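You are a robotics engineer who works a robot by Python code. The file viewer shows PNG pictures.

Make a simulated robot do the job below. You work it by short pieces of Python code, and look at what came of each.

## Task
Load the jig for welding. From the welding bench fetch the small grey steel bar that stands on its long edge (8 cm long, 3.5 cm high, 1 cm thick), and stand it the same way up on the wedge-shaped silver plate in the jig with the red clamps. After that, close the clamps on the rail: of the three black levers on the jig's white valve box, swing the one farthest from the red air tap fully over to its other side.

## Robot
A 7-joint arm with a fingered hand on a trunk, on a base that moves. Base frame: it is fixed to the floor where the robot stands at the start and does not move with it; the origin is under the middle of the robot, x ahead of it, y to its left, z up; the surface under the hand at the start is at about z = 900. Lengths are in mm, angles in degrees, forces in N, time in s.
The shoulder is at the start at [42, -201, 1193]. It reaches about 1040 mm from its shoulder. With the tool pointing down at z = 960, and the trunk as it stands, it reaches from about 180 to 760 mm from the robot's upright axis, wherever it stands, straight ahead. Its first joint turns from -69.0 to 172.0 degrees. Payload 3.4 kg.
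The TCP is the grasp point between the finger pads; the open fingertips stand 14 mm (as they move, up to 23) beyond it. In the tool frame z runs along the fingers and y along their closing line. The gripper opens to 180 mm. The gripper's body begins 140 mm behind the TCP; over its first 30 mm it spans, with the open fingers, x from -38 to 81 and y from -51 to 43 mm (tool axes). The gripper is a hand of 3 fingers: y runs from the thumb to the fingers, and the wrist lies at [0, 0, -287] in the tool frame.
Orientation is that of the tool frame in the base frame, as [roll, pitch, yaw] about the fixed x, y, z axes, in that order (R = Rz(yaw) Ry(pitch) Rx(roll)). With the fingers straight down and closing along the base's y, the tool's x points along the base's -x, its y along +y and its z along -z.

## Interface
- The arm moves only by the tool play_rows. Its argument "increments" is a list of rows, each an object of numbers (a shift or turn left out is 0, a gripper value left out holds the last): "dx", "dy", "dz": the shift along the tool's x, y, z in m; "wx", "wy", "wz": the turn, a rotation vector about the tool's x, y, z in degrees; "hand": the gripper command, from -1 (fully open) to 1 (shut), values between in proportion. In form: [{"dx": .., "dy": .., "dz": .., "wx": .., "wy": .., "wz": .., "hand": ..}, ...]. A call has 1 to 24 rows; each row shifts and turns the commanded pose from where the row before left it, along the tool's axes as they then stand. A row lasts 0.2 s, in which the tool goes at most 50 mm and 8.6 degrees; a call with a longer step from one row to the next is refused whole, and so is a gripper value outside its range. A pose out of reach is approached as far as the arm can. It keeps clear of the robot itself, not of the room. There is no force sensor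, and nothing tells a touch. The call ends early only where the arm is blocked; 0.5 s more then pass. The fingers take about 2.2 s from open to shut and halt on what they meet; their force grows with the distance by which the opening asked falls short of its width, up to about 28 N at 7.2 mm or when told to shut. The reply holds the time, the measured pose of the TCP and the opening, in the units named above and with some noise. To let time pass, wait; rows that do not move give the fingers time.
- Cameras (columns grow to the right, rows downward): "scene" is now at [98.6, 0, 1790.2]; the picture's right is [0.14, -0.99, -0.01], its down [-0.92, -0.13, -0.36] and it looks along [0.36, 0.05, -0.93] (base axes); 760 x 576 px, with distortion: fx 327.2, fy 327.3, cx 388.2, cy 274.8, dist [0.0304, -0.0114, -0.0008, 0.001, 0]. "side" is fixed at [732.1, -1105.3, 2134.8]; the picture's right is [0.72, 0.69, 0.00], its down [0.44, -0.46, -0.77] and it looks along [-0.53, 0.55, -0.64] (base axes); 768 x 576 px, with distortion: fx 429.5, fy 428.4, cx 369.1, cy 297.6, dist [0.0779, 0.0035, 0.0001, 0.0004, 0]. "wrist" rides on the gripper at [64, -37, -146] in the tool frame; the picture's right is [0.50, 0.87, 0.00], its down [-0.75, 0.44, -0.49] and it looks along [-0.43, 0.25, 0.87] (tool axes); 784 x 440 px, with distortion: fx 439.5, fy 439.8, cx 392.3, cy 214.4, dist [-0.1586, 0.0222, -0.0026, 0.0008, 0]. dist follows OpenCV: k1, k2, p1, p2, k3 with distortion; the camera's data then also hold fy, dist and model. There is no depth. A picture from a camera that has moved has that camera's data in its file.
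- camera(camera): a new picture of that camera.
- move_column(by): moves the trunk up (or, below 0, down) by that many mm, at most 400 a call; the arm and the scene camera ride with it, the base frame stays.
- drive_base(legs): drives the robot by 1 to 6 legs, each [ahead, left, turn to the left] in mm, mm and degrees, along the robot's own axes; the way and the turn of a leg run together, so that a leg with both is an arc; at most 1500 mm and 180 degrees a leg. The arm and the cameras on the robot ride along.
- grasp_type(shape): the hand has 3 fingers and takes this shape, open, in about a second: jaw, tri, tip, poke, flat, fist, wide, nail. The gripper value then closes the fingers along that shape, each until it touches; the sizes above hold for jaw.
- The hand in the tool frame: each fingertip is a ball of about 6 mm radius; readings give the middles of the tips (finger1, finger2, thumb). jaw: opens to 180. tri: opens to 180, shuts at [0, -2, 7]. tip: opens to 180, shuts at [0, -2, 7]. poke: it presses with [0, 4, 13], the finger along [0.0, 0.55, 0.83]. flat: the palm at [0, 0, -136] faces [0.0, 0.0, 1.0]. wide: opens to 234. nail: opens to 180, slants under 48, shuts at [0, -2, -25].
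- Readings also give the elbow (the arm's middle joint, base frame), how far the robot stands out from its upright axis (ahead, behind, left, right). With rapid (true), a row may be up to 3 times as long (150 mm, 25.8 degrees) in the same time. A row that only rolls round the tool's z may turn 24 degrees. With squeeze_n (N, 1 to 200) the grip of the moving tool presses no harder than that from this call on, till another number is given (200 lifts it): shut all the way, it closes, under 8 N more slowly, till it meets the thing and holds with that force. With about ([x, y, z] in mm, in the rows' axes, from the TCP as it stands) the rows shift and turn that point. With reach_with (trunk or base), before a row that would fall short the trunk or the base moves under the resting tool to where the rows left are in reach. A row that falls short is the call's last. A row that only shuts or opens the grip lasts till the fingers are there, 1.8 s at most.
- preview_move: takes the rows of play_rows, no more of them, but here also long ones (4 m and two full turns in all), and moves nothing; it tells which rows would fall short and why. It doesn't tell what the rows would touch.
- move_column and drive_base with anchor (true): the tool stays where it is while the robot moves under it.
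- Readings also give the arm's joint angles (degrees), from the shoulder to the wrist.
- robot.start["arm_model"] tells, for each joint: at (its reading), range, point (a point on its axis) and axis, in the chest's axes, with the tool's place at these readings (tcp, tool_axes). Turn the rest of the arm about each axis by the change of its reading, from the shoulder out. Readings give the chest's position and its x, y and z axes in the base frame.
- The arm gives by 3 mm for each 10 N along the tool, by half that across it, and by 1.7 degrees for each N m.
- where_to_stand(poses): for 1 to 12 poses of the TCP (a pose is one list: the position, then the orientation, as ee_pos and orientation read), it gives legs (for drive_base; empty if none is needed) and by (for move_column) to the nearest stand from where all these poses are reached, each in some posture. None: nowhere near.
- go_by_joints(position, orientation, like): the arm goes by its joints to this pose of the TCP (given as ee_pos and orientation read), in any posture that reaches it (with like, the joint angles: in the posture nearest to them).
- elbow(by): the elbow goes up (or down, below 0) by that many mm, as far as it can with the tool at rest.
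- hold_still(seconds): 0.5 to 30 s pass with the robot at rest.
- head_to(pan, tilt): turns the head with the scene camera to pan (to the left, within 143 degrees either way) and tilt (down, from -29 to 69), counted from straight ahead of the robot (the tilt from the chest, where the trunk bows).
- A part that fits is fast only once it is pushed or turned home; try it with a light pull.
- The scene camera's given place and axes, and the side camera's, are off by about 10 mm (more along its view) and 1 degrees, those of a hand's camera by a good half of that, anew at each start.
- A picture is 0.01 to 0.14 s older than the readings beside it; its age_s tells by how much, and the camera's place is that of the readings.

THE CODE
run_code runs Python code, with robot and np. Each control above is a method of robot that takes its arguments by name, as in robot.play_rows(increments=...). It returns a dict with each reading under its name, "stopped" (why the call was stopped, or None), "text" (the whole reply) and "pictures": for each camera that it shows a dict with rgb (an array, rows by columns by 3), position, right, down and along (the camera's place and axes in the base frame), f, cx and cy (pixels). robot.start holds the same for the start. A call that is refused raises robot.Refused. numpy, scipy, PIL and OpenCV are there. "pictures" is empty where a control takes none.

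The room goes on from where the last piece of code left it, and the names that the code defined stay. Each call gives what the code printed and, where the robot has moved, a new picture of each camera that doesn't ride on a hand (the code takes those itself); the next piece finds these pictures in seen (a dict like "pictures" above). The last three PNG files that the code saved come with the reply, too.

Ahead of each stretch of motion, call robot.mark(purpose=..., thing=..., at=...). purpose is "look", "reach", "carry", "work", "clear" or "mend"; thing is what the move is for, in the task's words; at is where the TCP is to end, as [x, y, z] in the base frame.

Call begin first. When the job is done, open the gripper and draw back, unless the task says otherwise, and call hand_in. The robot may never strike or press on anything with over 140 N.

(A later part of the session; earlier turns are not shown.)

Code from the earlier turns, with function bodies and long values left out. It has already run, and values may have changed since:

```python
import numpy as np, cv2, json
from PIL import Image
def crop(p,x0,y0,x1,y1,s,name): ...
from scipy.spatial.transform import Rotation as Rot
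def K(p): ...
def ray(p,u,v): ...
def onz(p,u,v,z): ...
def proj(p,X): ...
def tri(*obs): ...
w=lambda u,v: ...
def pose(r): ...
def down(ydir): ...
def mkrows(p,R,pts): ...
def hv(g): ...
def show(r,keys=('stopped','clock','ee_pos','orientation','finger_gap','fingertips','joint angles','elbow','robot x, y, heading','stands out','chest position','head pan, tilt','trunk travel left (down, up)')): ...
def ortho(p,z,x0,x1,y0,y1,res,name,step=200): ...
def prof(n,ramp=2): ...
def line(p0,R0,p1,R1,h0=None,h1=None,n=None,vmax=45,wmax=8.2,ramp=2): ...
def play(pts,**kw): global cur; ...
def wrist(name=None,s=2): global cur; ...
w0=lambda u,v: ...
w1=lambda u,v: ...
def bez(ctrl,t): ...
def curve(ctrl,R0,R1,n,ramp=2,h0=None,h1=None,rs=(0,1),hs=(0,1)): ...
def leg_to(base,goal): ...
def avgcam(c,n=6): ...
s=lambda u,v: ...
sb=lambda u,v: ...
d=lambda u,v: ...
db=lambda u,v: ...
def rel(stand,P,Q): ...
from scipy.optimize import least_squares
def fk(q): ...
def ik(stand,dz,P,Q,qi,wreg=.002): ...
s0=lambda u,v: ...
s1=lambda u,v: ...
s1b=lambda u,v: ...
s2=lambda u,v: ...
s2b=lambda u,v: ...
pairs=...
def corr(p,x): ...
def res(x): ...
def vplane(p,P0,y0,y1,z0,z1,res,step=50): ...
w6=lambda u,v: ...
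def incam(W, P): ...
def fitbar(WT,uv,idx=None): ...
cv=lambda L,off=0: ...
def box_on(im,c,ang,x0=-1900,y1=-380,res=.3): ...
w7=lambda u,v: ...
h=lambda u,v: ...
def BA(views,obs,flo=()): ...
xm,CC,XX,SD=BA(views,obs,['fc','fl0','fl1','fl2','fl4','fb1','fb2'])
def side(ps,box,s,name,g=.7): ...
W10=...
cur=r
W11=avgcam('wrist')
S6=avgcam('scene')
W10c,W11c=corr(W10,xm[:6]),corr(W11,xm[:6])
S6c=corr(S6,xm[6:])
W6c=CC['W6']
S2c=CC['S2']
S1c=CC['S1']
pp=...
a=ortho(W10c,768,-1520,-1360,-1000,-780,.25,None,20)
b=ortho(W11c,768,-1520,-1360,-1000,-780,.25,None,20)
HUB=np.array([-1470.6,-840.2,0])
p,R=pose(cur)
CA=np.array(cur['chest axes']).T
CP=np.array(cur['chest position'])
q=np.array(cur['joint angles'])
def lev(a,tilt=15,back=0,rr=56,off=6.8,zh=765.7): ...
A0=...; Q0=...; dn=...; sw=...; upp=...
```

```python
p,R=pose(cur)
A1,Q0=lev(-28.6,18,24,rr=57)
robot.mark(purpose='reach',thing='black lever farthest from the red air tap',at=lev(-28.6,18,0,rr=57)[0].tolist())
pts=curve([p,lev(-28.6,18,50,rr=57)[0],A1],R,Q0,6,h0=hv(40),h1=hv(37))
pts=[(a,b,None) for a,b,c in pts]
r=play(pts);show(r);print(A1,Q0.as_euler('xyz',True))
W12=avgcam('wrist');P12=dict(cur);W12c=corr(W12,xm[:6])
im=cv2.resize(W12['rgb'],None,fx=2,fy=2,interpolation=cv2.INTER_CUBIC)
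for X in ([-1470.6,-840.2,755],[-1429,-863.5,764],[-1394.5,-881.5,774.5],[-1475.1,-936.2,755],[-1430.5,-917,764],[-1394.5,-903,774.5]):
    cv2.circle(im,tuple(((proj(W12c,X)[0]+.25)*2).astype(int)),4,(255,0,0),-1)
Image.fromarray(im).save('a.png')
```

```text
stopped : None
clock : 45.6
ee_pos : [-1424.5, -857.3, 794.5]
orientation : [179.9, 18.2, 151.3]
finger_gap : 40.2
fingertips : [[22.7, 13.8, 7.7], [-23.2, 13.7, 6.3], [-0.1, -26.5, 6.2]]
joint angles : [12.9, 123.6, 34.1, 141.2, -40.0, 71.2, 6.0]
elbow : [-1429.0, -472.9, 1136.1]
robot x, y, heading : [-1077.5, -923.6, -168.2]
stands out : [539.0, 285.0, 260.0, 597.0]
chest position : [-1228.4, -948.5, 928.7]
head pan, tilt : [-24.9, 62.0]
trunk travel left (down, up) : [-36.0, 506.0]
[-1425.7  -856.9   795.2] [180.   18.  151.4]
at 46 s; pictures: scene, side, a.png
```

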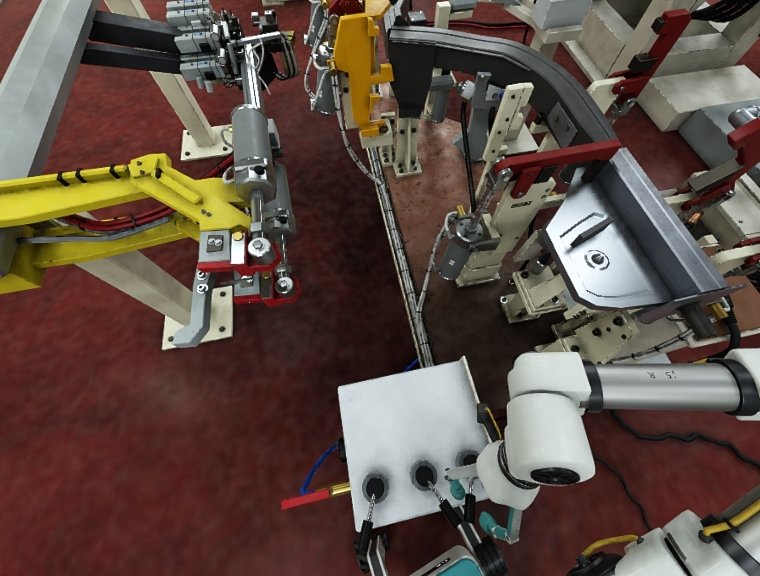

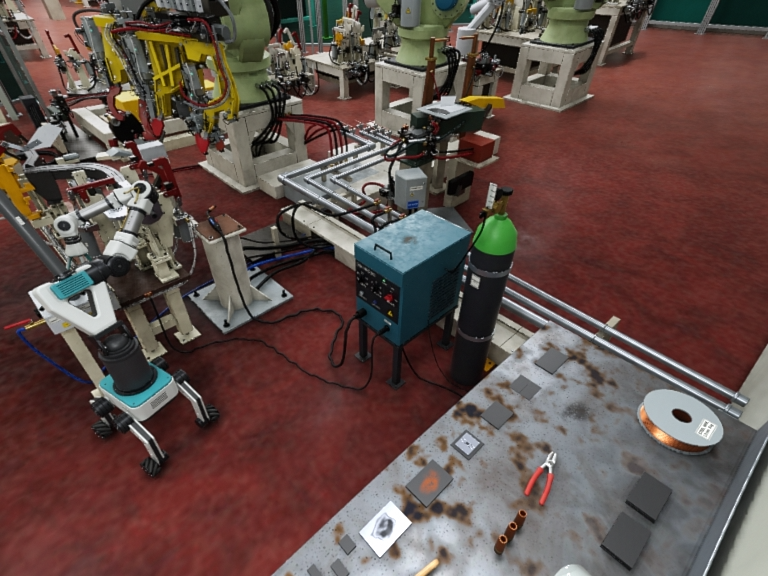

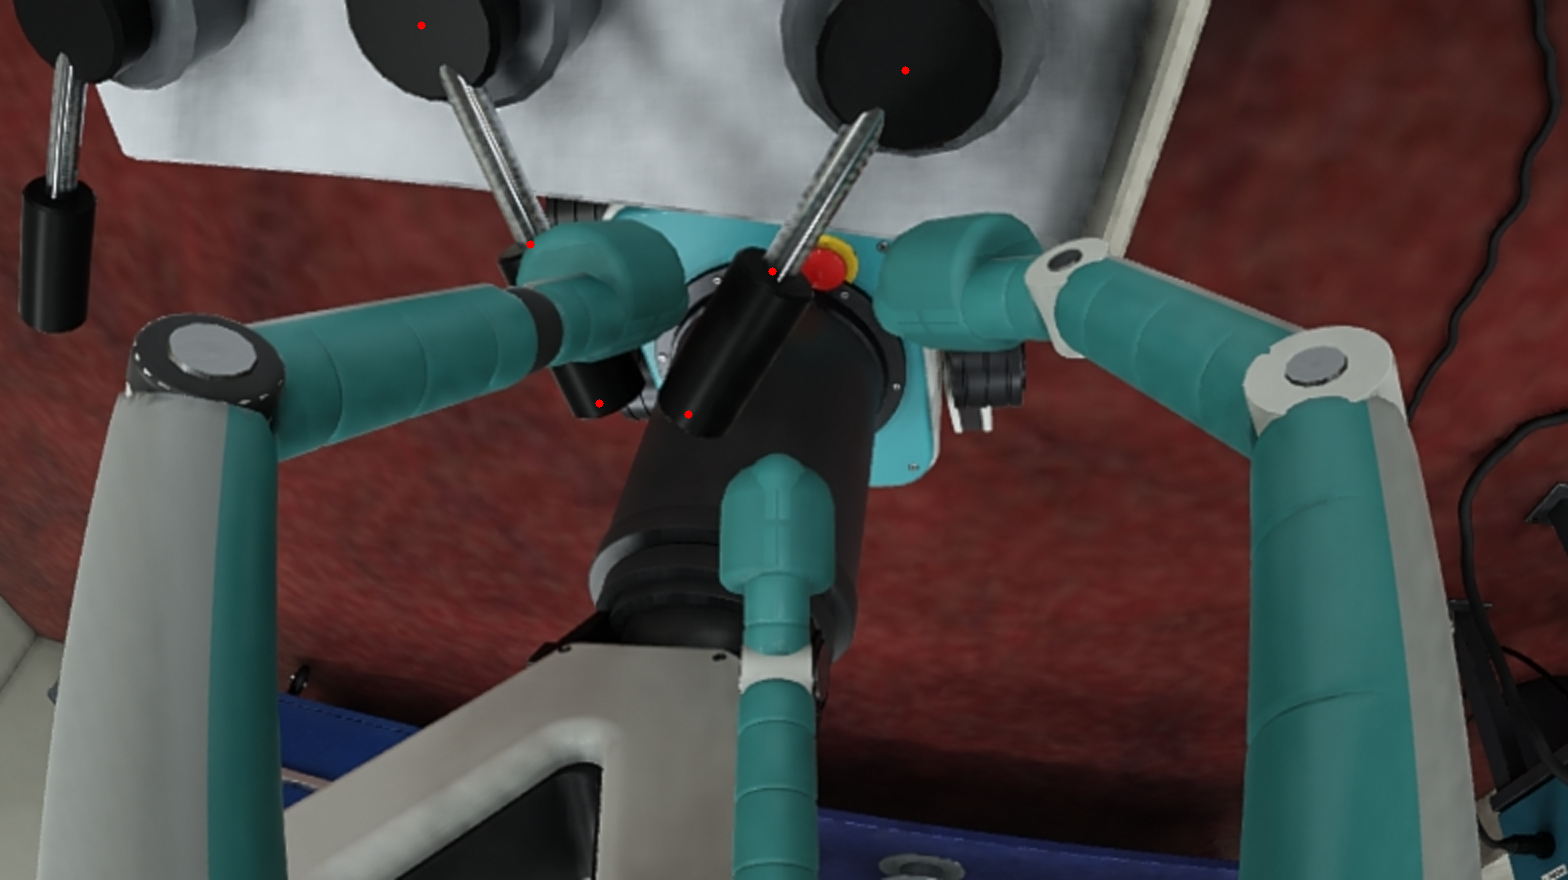

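```python
p,R=pose(cur)
res_={}
for k,a,b,c in [('h3in',(792,85),(787,222),(777,271)),('h3out',(759,150),(719,350),(688,415)),('rod3',(827,17),(864,86),(878,110)),('hub3',None,(884,52),(908,62)),('h1out',(416,133),(101,318),(53,320))]:
    o=[(W11c,*h(*b)),(W12c,*h(*c))]+([(W10c,*h(*a))] if a else [])
    X,e=tri(*o);res_[k]=X;print(k,X,e,'tool',R.inv().apply(X-p))
print('lever2 in tool',R.inv().apply(np.array([[-1430.5,-916,764],[-1394.5,-902,774.5]])-p))
```

```text
h3in [-1426.7  -864.1   760.4] [0.7, 0.8, 1.2] tool [ 9.4 -7.  32.8]
h3out [-1394.6  -881.6   775.1] [0.6, 0.2, 0.4] tool [-29.9  -7.   30.3]
rod3 [-1462.1  -845.6   754.5] [1.1, 0.9, 2.0] tool [49.1 -7.9 26. ]
hub3 [-1470.2  -839.7   750.2] [0.3, 0.3] tool [59.9 -6.6 26.9]
h1out [-1402.5 -1069.9   775.2] [1.0, 0.9, 1.3] tool [-109.3 -176.    55.9]
lever2 in tool [[-12.3 -54.4  36. ]
 [-39.1 -24.9  33.9]]
at 46 s; pictures: none, as the robot has not moved
```

```python
p,R=pose(cur)
robot.mark(purpose='reach',thing='black lever farthest from the red air tap',at=(p+R.apply([4,0,25])).tolist())
r=robot.play_rows(increments=[dict(dx=.003,dz=.004,hand=hv(36.5)),dict(dx=.001,dz=.008),dict(dz=.008),dict(dz=.005)]);cur=r
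show(r,('stopped','clock','ee_pos','orientation','finger_gap','fingertips','joint angles'))
W13=avgcam('wrist',3);P13=dict(cur)
Image.fromarray(W13['rgb']).resize((1568,880),Image.BICUBIC).save('a.png')
err=pose(cur)[0]-(p+R.apply([4,0,25]));print(err)
if r['stopped'] is None and np.linalg.norm(err)<3.5 and abs(r['finger_gap']-36.5)<2.5:
    r=robot.play_rows(increments=[dict(hand=1.0)],squeeze_n=15);cur=r
    show(r,('stopped','clock','ee_pos','orientation','finger_gap','fingertips'))
    W14=avgcam('wrist',3);P14=dict(cur)
    Image.fromarray(W14['rgb']).resize((1568,880),Image.BICUBIC).save('b.png')
```

```text
stopped : None
clock : 46.9
ee_pos : [-1422.6, -857.7, 769.4]
orientation : [179.9, 18.1, 151.3]
finger_gap : 36.6
fingertips : [[20.6, 12.4, 7.1], [-20.7, 12.4, 7.1], [0.2, -25.4, 6.6]]
joint angles : [10.5, 124.3, 32.3, 143.3, -43.4, 67.1, 6.8]
[-1.6  1.5 -0.1]
stopped : None
clock : 48.1
ee_pos : [-1422.3, -857.4, 769.7]
orientation : [179.9, 18.1, 151.3]
finger_gap : 22.7
fingertips : [[10.1, 6.3, 7.2], [-12.1, 8.0, 8.8], [0.0, -21.7, 7.1]]
at 48 s; pictures: scene, side, a.png, b.png
```

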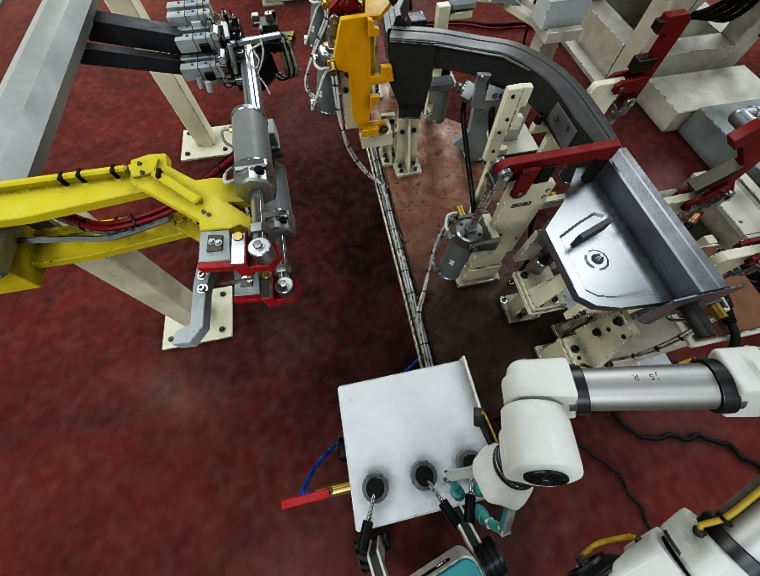

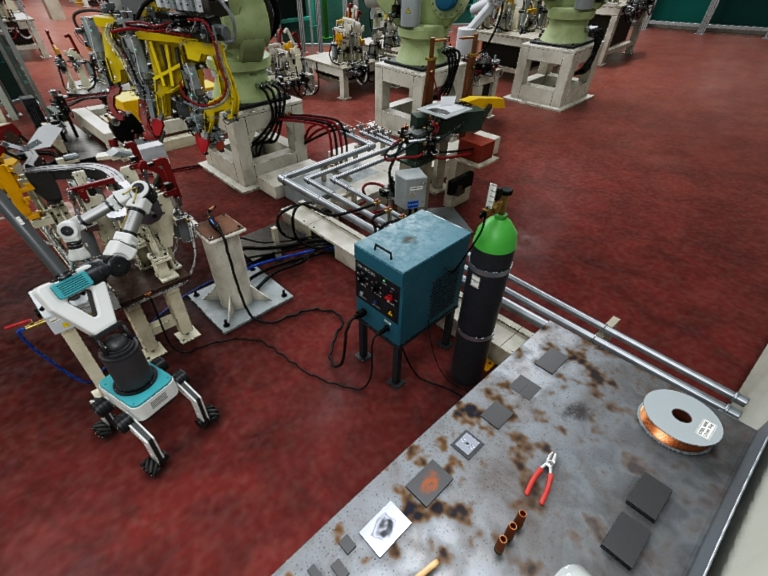

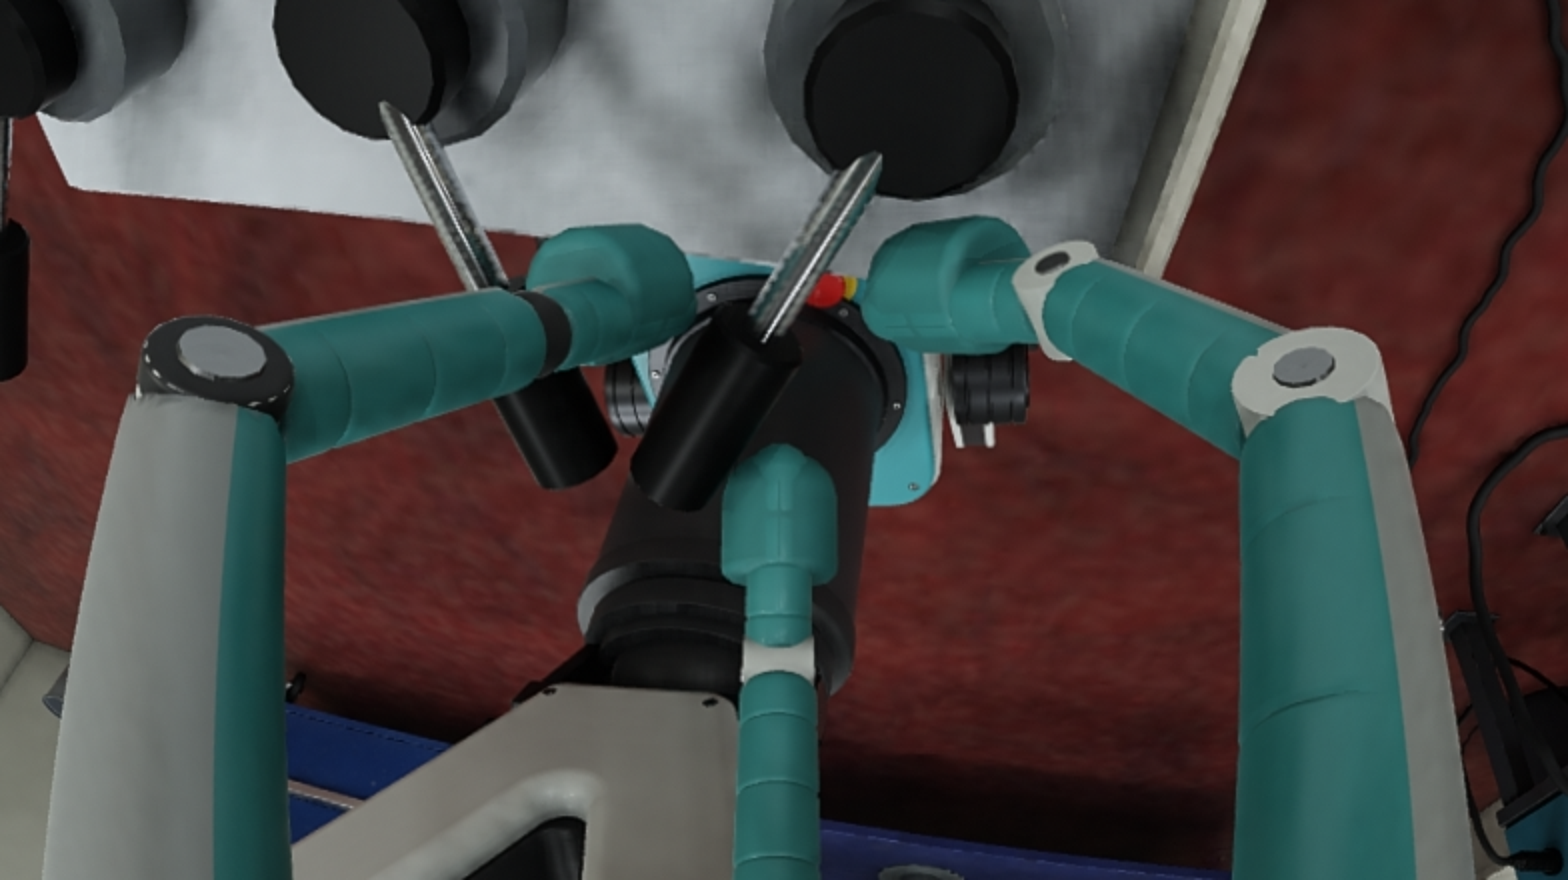

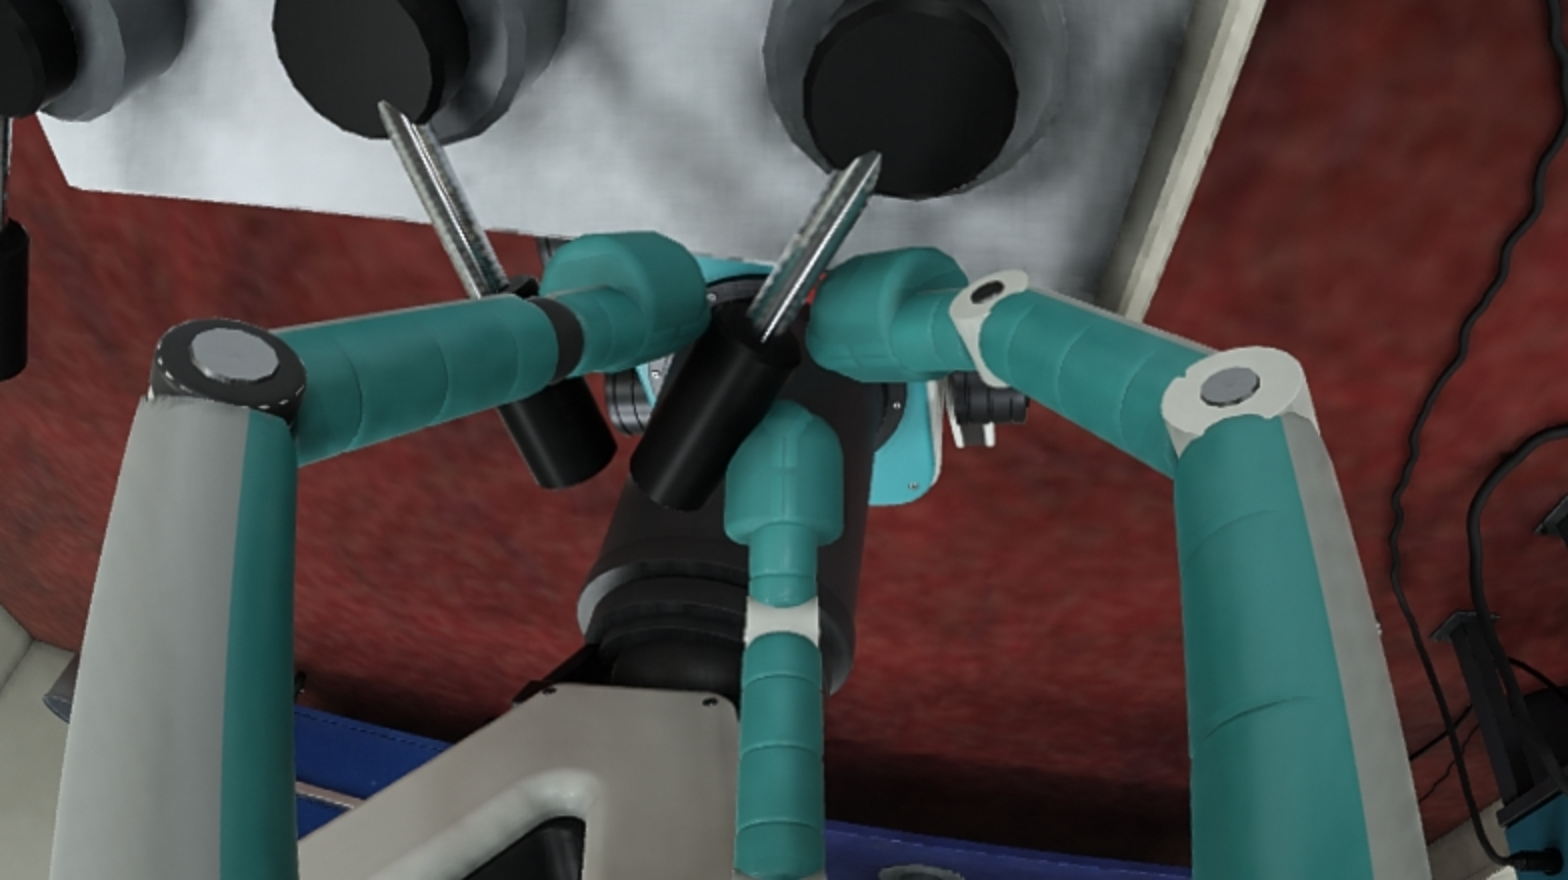

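```python
p,R=pose(cur);pG,RG=p.copy(),R
HUB=np.array([-1470.3,-839.8,0])
def swung(a):
    Z=Rot.from_euler('z',a,degrees=True);return HUB+Z.apply(pG-HUB),Z*RG
pts=[(*swung(53*t),None) for t in prof(13,3)]
t=robot.preview_move(increments=mkrows(p,R,pts))['text'];print(t)
if 'every row' in t:
    robot.mark(purpose='work',thing='black lever farthest from the red air tap',at=pts[-1][0].tolist())
    r=play(pts);show(r);print(pts[-1][0],pts[-1][1].as_euler('xyz',True))
    W15=avgcam('wrist',3);P15=dict(cur)
    Image.fromarray(W15['rgb']).resize((1568,880),Image.BICUBIC).save('a.png')
```

```text
every row is in reach
fingertips at the last pose, as now bent (base frame): [[-1437.0, -810.0, 760.0], [-1419.0, -799.0, 766.0], [-1417.0, -832.0, 763.0]]
stopped : None
clock : 51.1
ee_pos : [-1428.5, -814.2, 770.6]
orientation : [-180.0, 18.1, -155.4]
finger_gap : 20.5
fingertips : [[6.1, 0.7, 5.2], [-2.9, 2.1, 6.5], [0.4, -22.2, 6.5]]
joint angles : [0.6, 129.0, 43.3, 139.9, -46.7, 80.6, -38.2]
elbow : [-1479.6, -508.1, 1138.0]
robot x, y, heading : [-1077.5, -923.7, -168.2]
stands out : [539.0, 285.0, 260.0, 572.0]
chest position : [-1227.1, -948.7, 929.2]
head pan, tilt : [-24.9, 62.0]
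trunk travel left (down, up) : [-36.0, 506.0]
[-1427.4  -812.1   769.7] [ 179.9   18.1 -155.7]
at 51 s; pictures: scene, side, a.png
```

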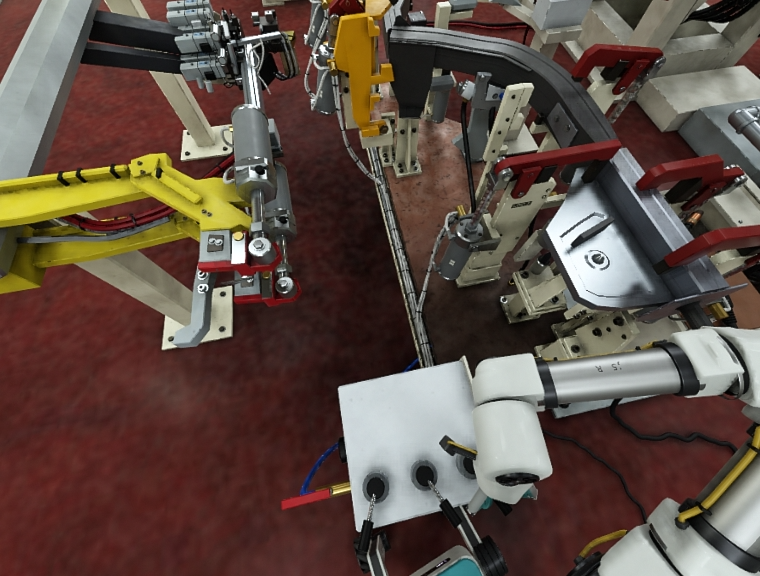

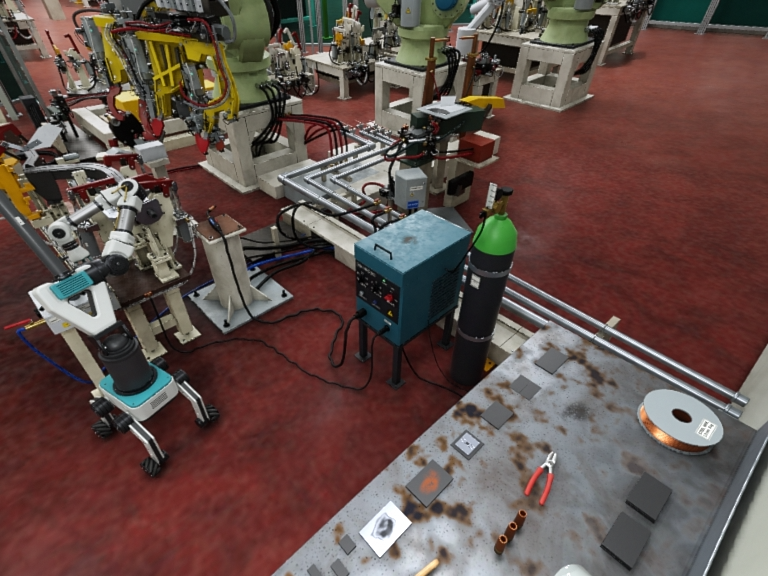

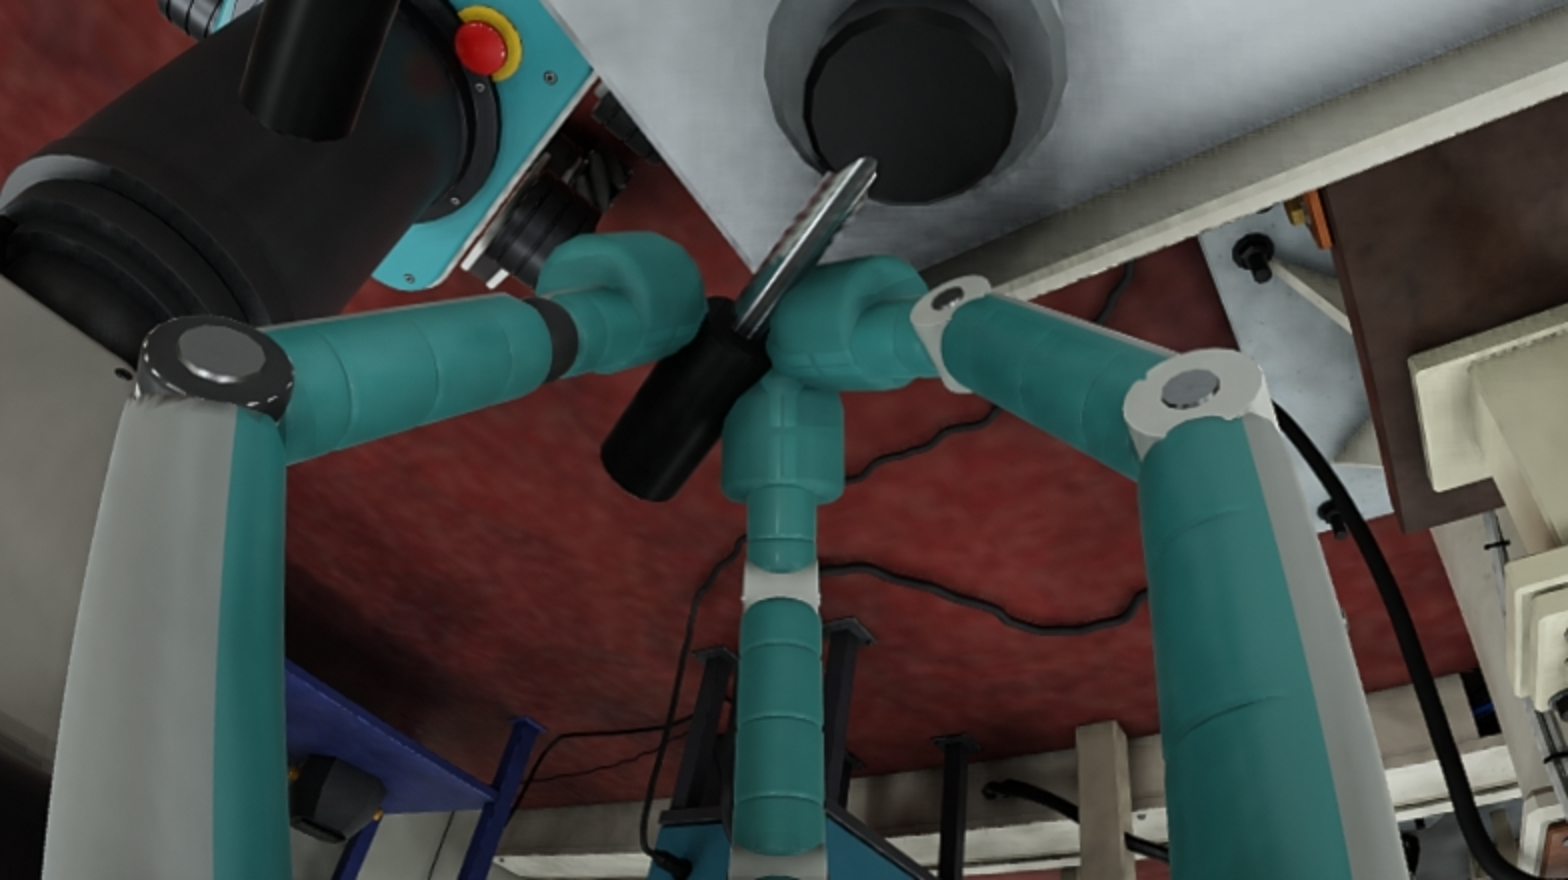

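```python
def ang(W,tip,hub,zt=775,zh=751):
    Wc=corr(W,xm[:6]);a=onz(Wc,*h(*tip),zt);b=onz(Wc,*h(*hub),zh);return a,b,np.degrees(np.arctan2(a[1]-b[1],a[0]-b[0])),np.linalg.norm((a-b)[:2])
print('before',ang(W14,(669,478),(910,105)))
print('now',ang(W15,(640,468),(911,110)))
print('lever2',ang(W14,(574,457),(352,45)))
W15c=corr(W15,xm[:6]);W14c=corr(W14,xm[:6])
a=ortho(W14c,768,-1500,-1370,-960,-770,.2,None,20);b=ortho(W15c,768,-1500,-1370,-960,-770,.2,None,20)
Image.fromarray((255*(np.hstack([a,b])/255.)**.6).astype(np.uint8)).save('a.png')
S7=avgcam('scene');crop(S7,520,20,760,330,3.5,'b.png')
print('box edge',onz(W14c,*h(75,187),715),onz(W14c,*h(520,235),715))
```

```text
before (array([-1398.7,  -880. ,   775. ]), array([-1470.7,  -839.6,   751. ]), np.float64(-29.276626540324877), np.float64(82.55728126682068))
now (array([-1393.8,  -814.1,   775. ]), array([-1472.1,  -841.2,   751. ]), np.float64(19.095802450025616), np.float64(82.83516226935966))
lever2 (array([-1401.4,  -900. ,   775. ]), array([-1476.9,  -939.3,   751. ]), np.float64(27.45954881448371), np.float64(85.08188590382969))
box edge [-1421.2 -1079.5   715. ] [-1413.5  -933.2   715. ]
at 51 s; pictures: a.png, b.png
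```

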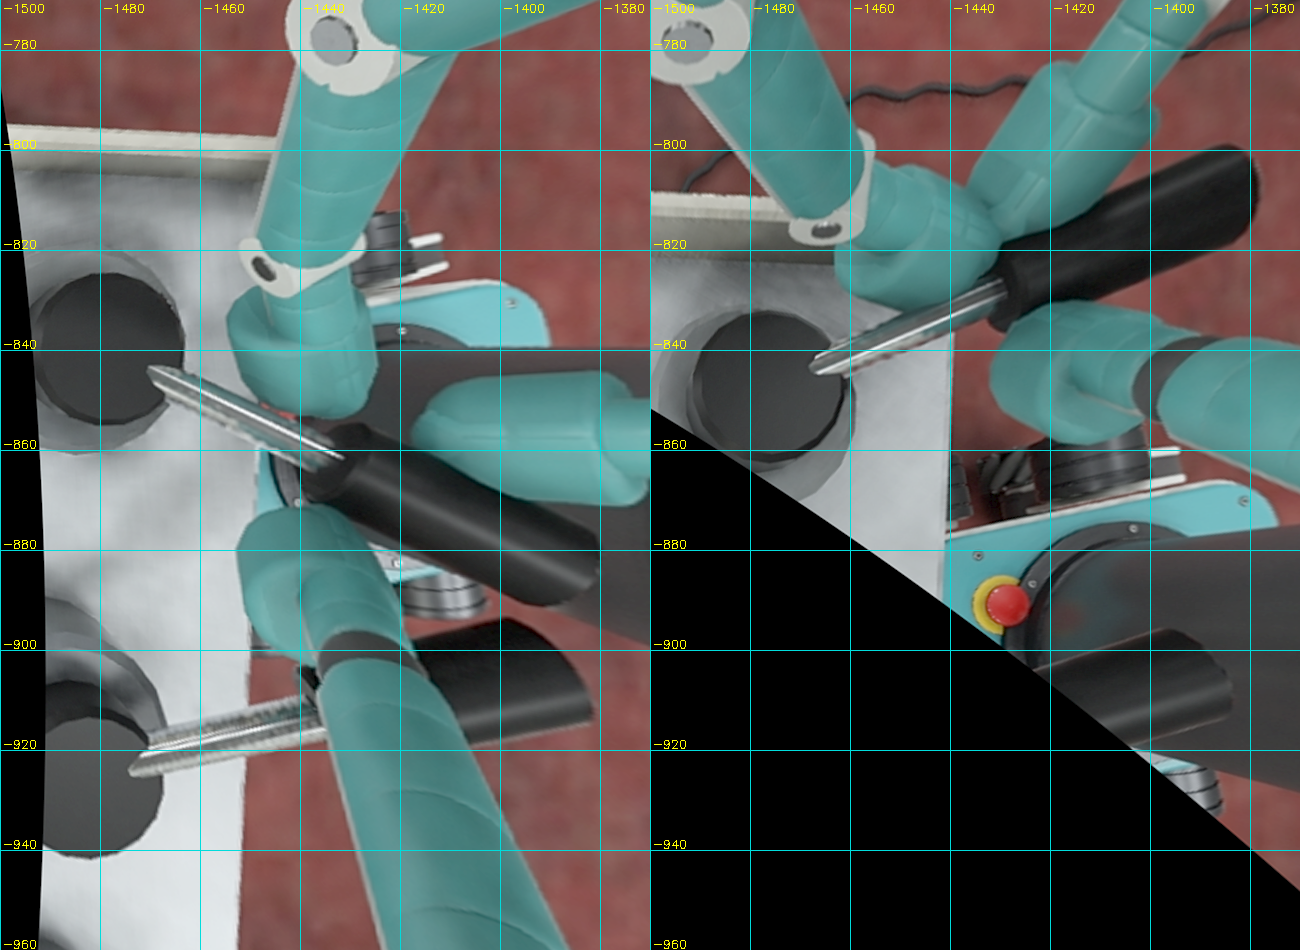

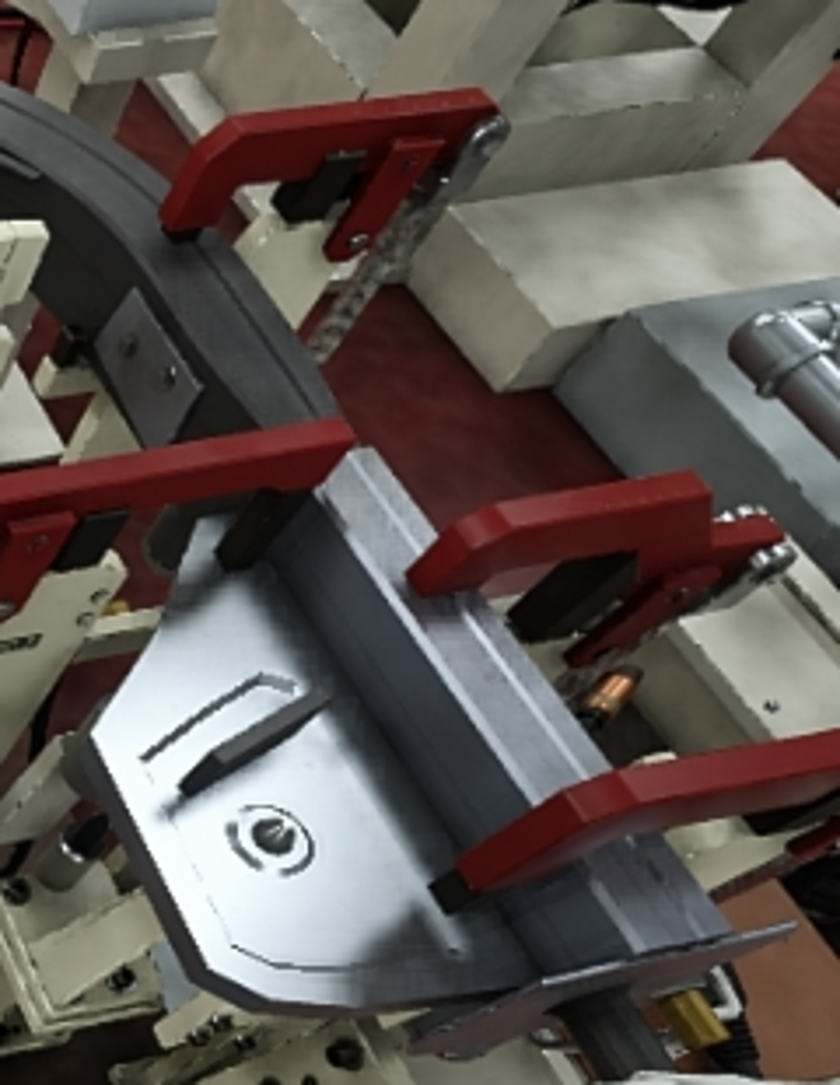

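```python
robot.mark(purpose='work',thing='black lever farthest from the red air tap',at=swung(58.5)[0].tolist())
pts=[(*swung(a),None) for a in (55,57,58.5)]
r=robot.play_rows(increments=mkrows(*swung(53),pts));cur=r
show(r,('stopped','clock','ee_pos','orientation','finger_gap','fingertips'));print(pts[-1][0])
W16=avgcam('wrist',3);P16=dict(cur)
Image.fromarray(W16['rgb']).resize((1568,880),Image.BICUBIC).save('a.png')
W16c=corr(W16,xm[:6])
a=ortho(W15c,768,-1500,-1370,-880,-770,.2,None,20);b=ortho(W16c,768,-1500,-1370,-880,-770,.2,None,20)
Image.fromarray((255*(np.hstack([a,b])/255.)**.6).astype(np.uint8)).save('b.png')
```

```text
stopped : None
clock : 52.4
ee_pos : [-1430.2, -812.2, 769.4]
orientation : [-180.0, 18.5, -150.0]
finger_gap : 21.1
fingertips : [[4.0, -4.1, 5.3], [-4.4, -0.1, 6.2], [0.3, -23.3, 7.2]]
[-1430.2  -808.1   769.7]
at 52 s; pictures: scene, side, a.png, b.png
```

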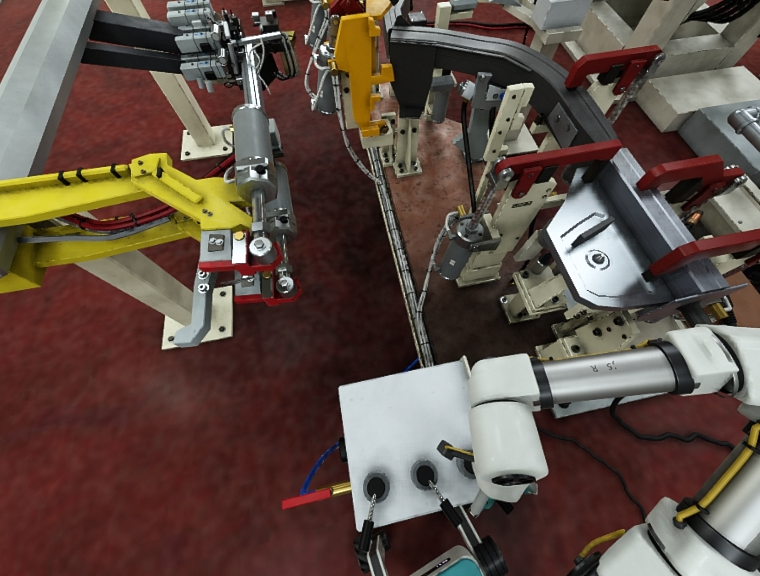

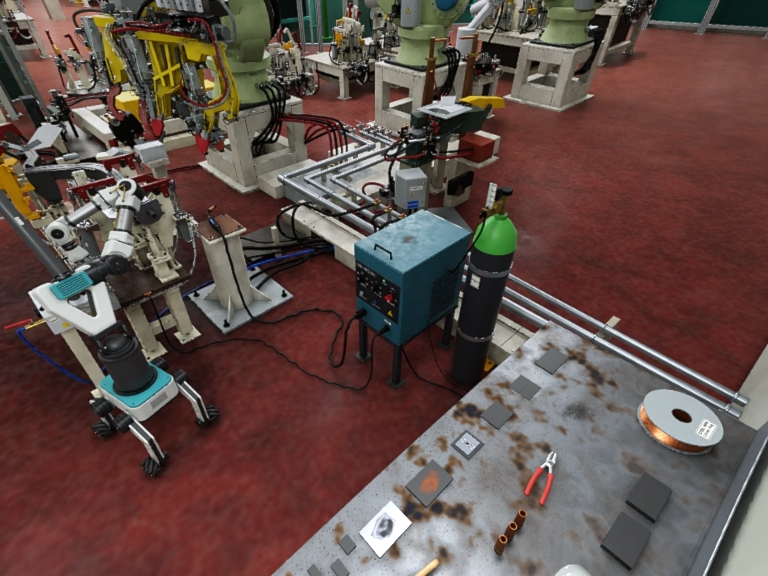

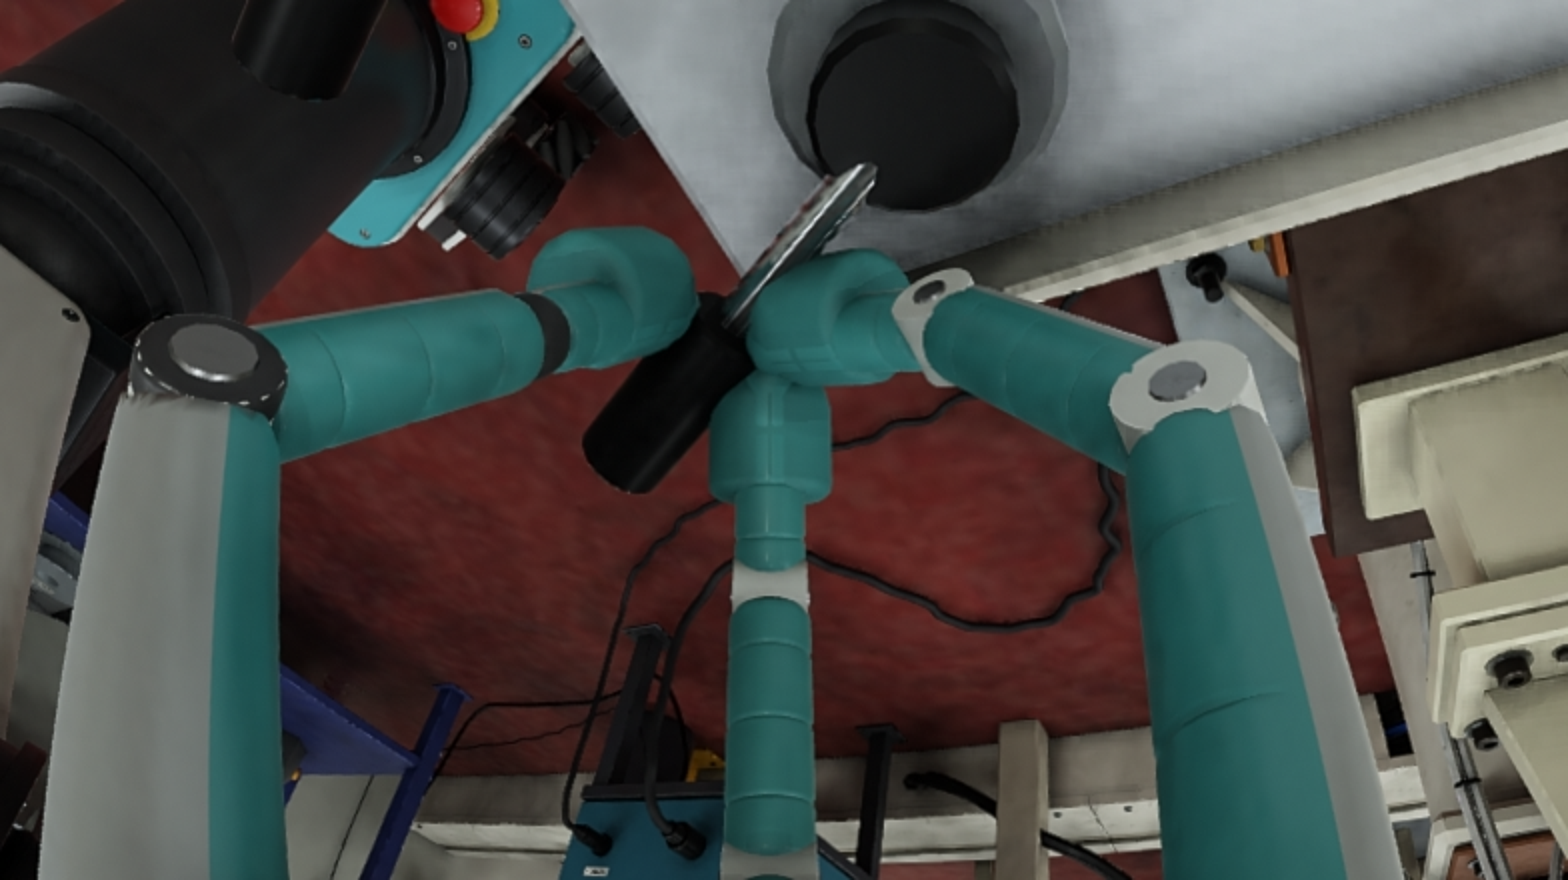

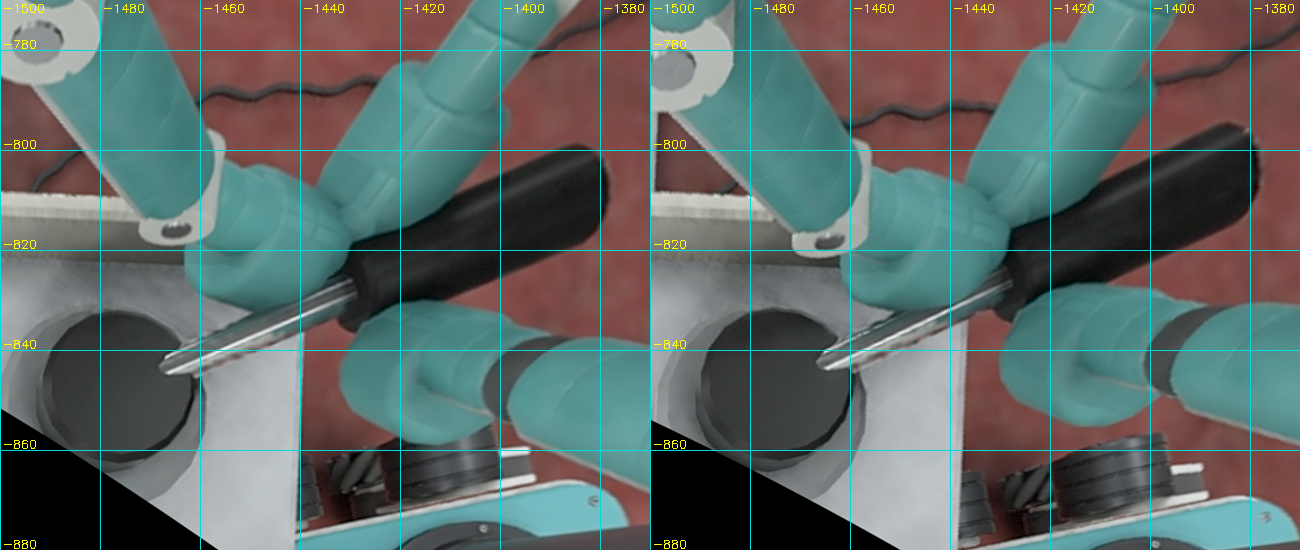

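```python
E=np.array([-1415,-825,925.])
robot.mark(purpose='clear',thing='black lever farthest from the red air tap',at=E.tolist())
pa,Ra=swung(54.5)
rows=mkrows(*swung(58.5),[(pa,Ra,None)])+[dict(hand=hv(48))]
b1,b2,b3=[pa-Ra.apply([0,0,z]) for z in (7,19,36)]
pts=[(b1,Ra,None),(b2,Ra,None),(b3,Ra,None)]+curve([b3,b3-Ra.apply([0,0,40]),E],Ra,Rot.from_euler('y',-6,degrees=True)*down(105),8,ramp=1,h0=hv(48),h1=-1,hs=(.15,1))
rows+=mkrows(pa,Ra,pts)
t=robot.preview_move(increments=rows)['text'];print(t)
if 'every row' in t:
    r=robot.play_rows(increments=rows);cur=r;show(r)
    W17=avgcam('wrist',3);S8=avgcam('scene')
    Image.fromarray(W17['rgb']).resize((1568,880),Image.BICUBIC).save('a.png')
    crop(S8,520,20,760,330,3.5,'b.png');crop(S8,270,400,560,576,4,'c.png')
```

```text
every row is in reach
fingertips at the last pose, as now bent (base frame): [[-1419.0, -830.0, 919.0], [-1411.0, -825.0, 919.0], [-1409.0, -849.0, 918.0]]
stopped : None
clock : 56.4
ee_pos : [-1415.7, -826.8, 926.3]
orientation : [-178.5, 5.9, -164.8]
finger_gap : 137.9
fingertips : [[65.4, 37.1, 7.8], [-64.5, 37.1, 6.8], [-0.1, -74.7, 7.9]]
joint angles : [21.2, 126.0, 53.8, 130.8, -30.2, 94.6, -30.4]
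elbow : [-1389.6, -477.4, 1161.6]
robot x, y, heading : [-1077.4, -923.6, -168.2]
stands out : [538.0, 285.0, 260.0, 582.0]
chest position : [-1227.1, -948.6, 931.2]
head pan, tilt : [-24.9, 62.0]
trunk travel left (down, up) : [-36.0, 506.0]
at 57 s; pictures: scene, side, a.png, b.png, c.png
```

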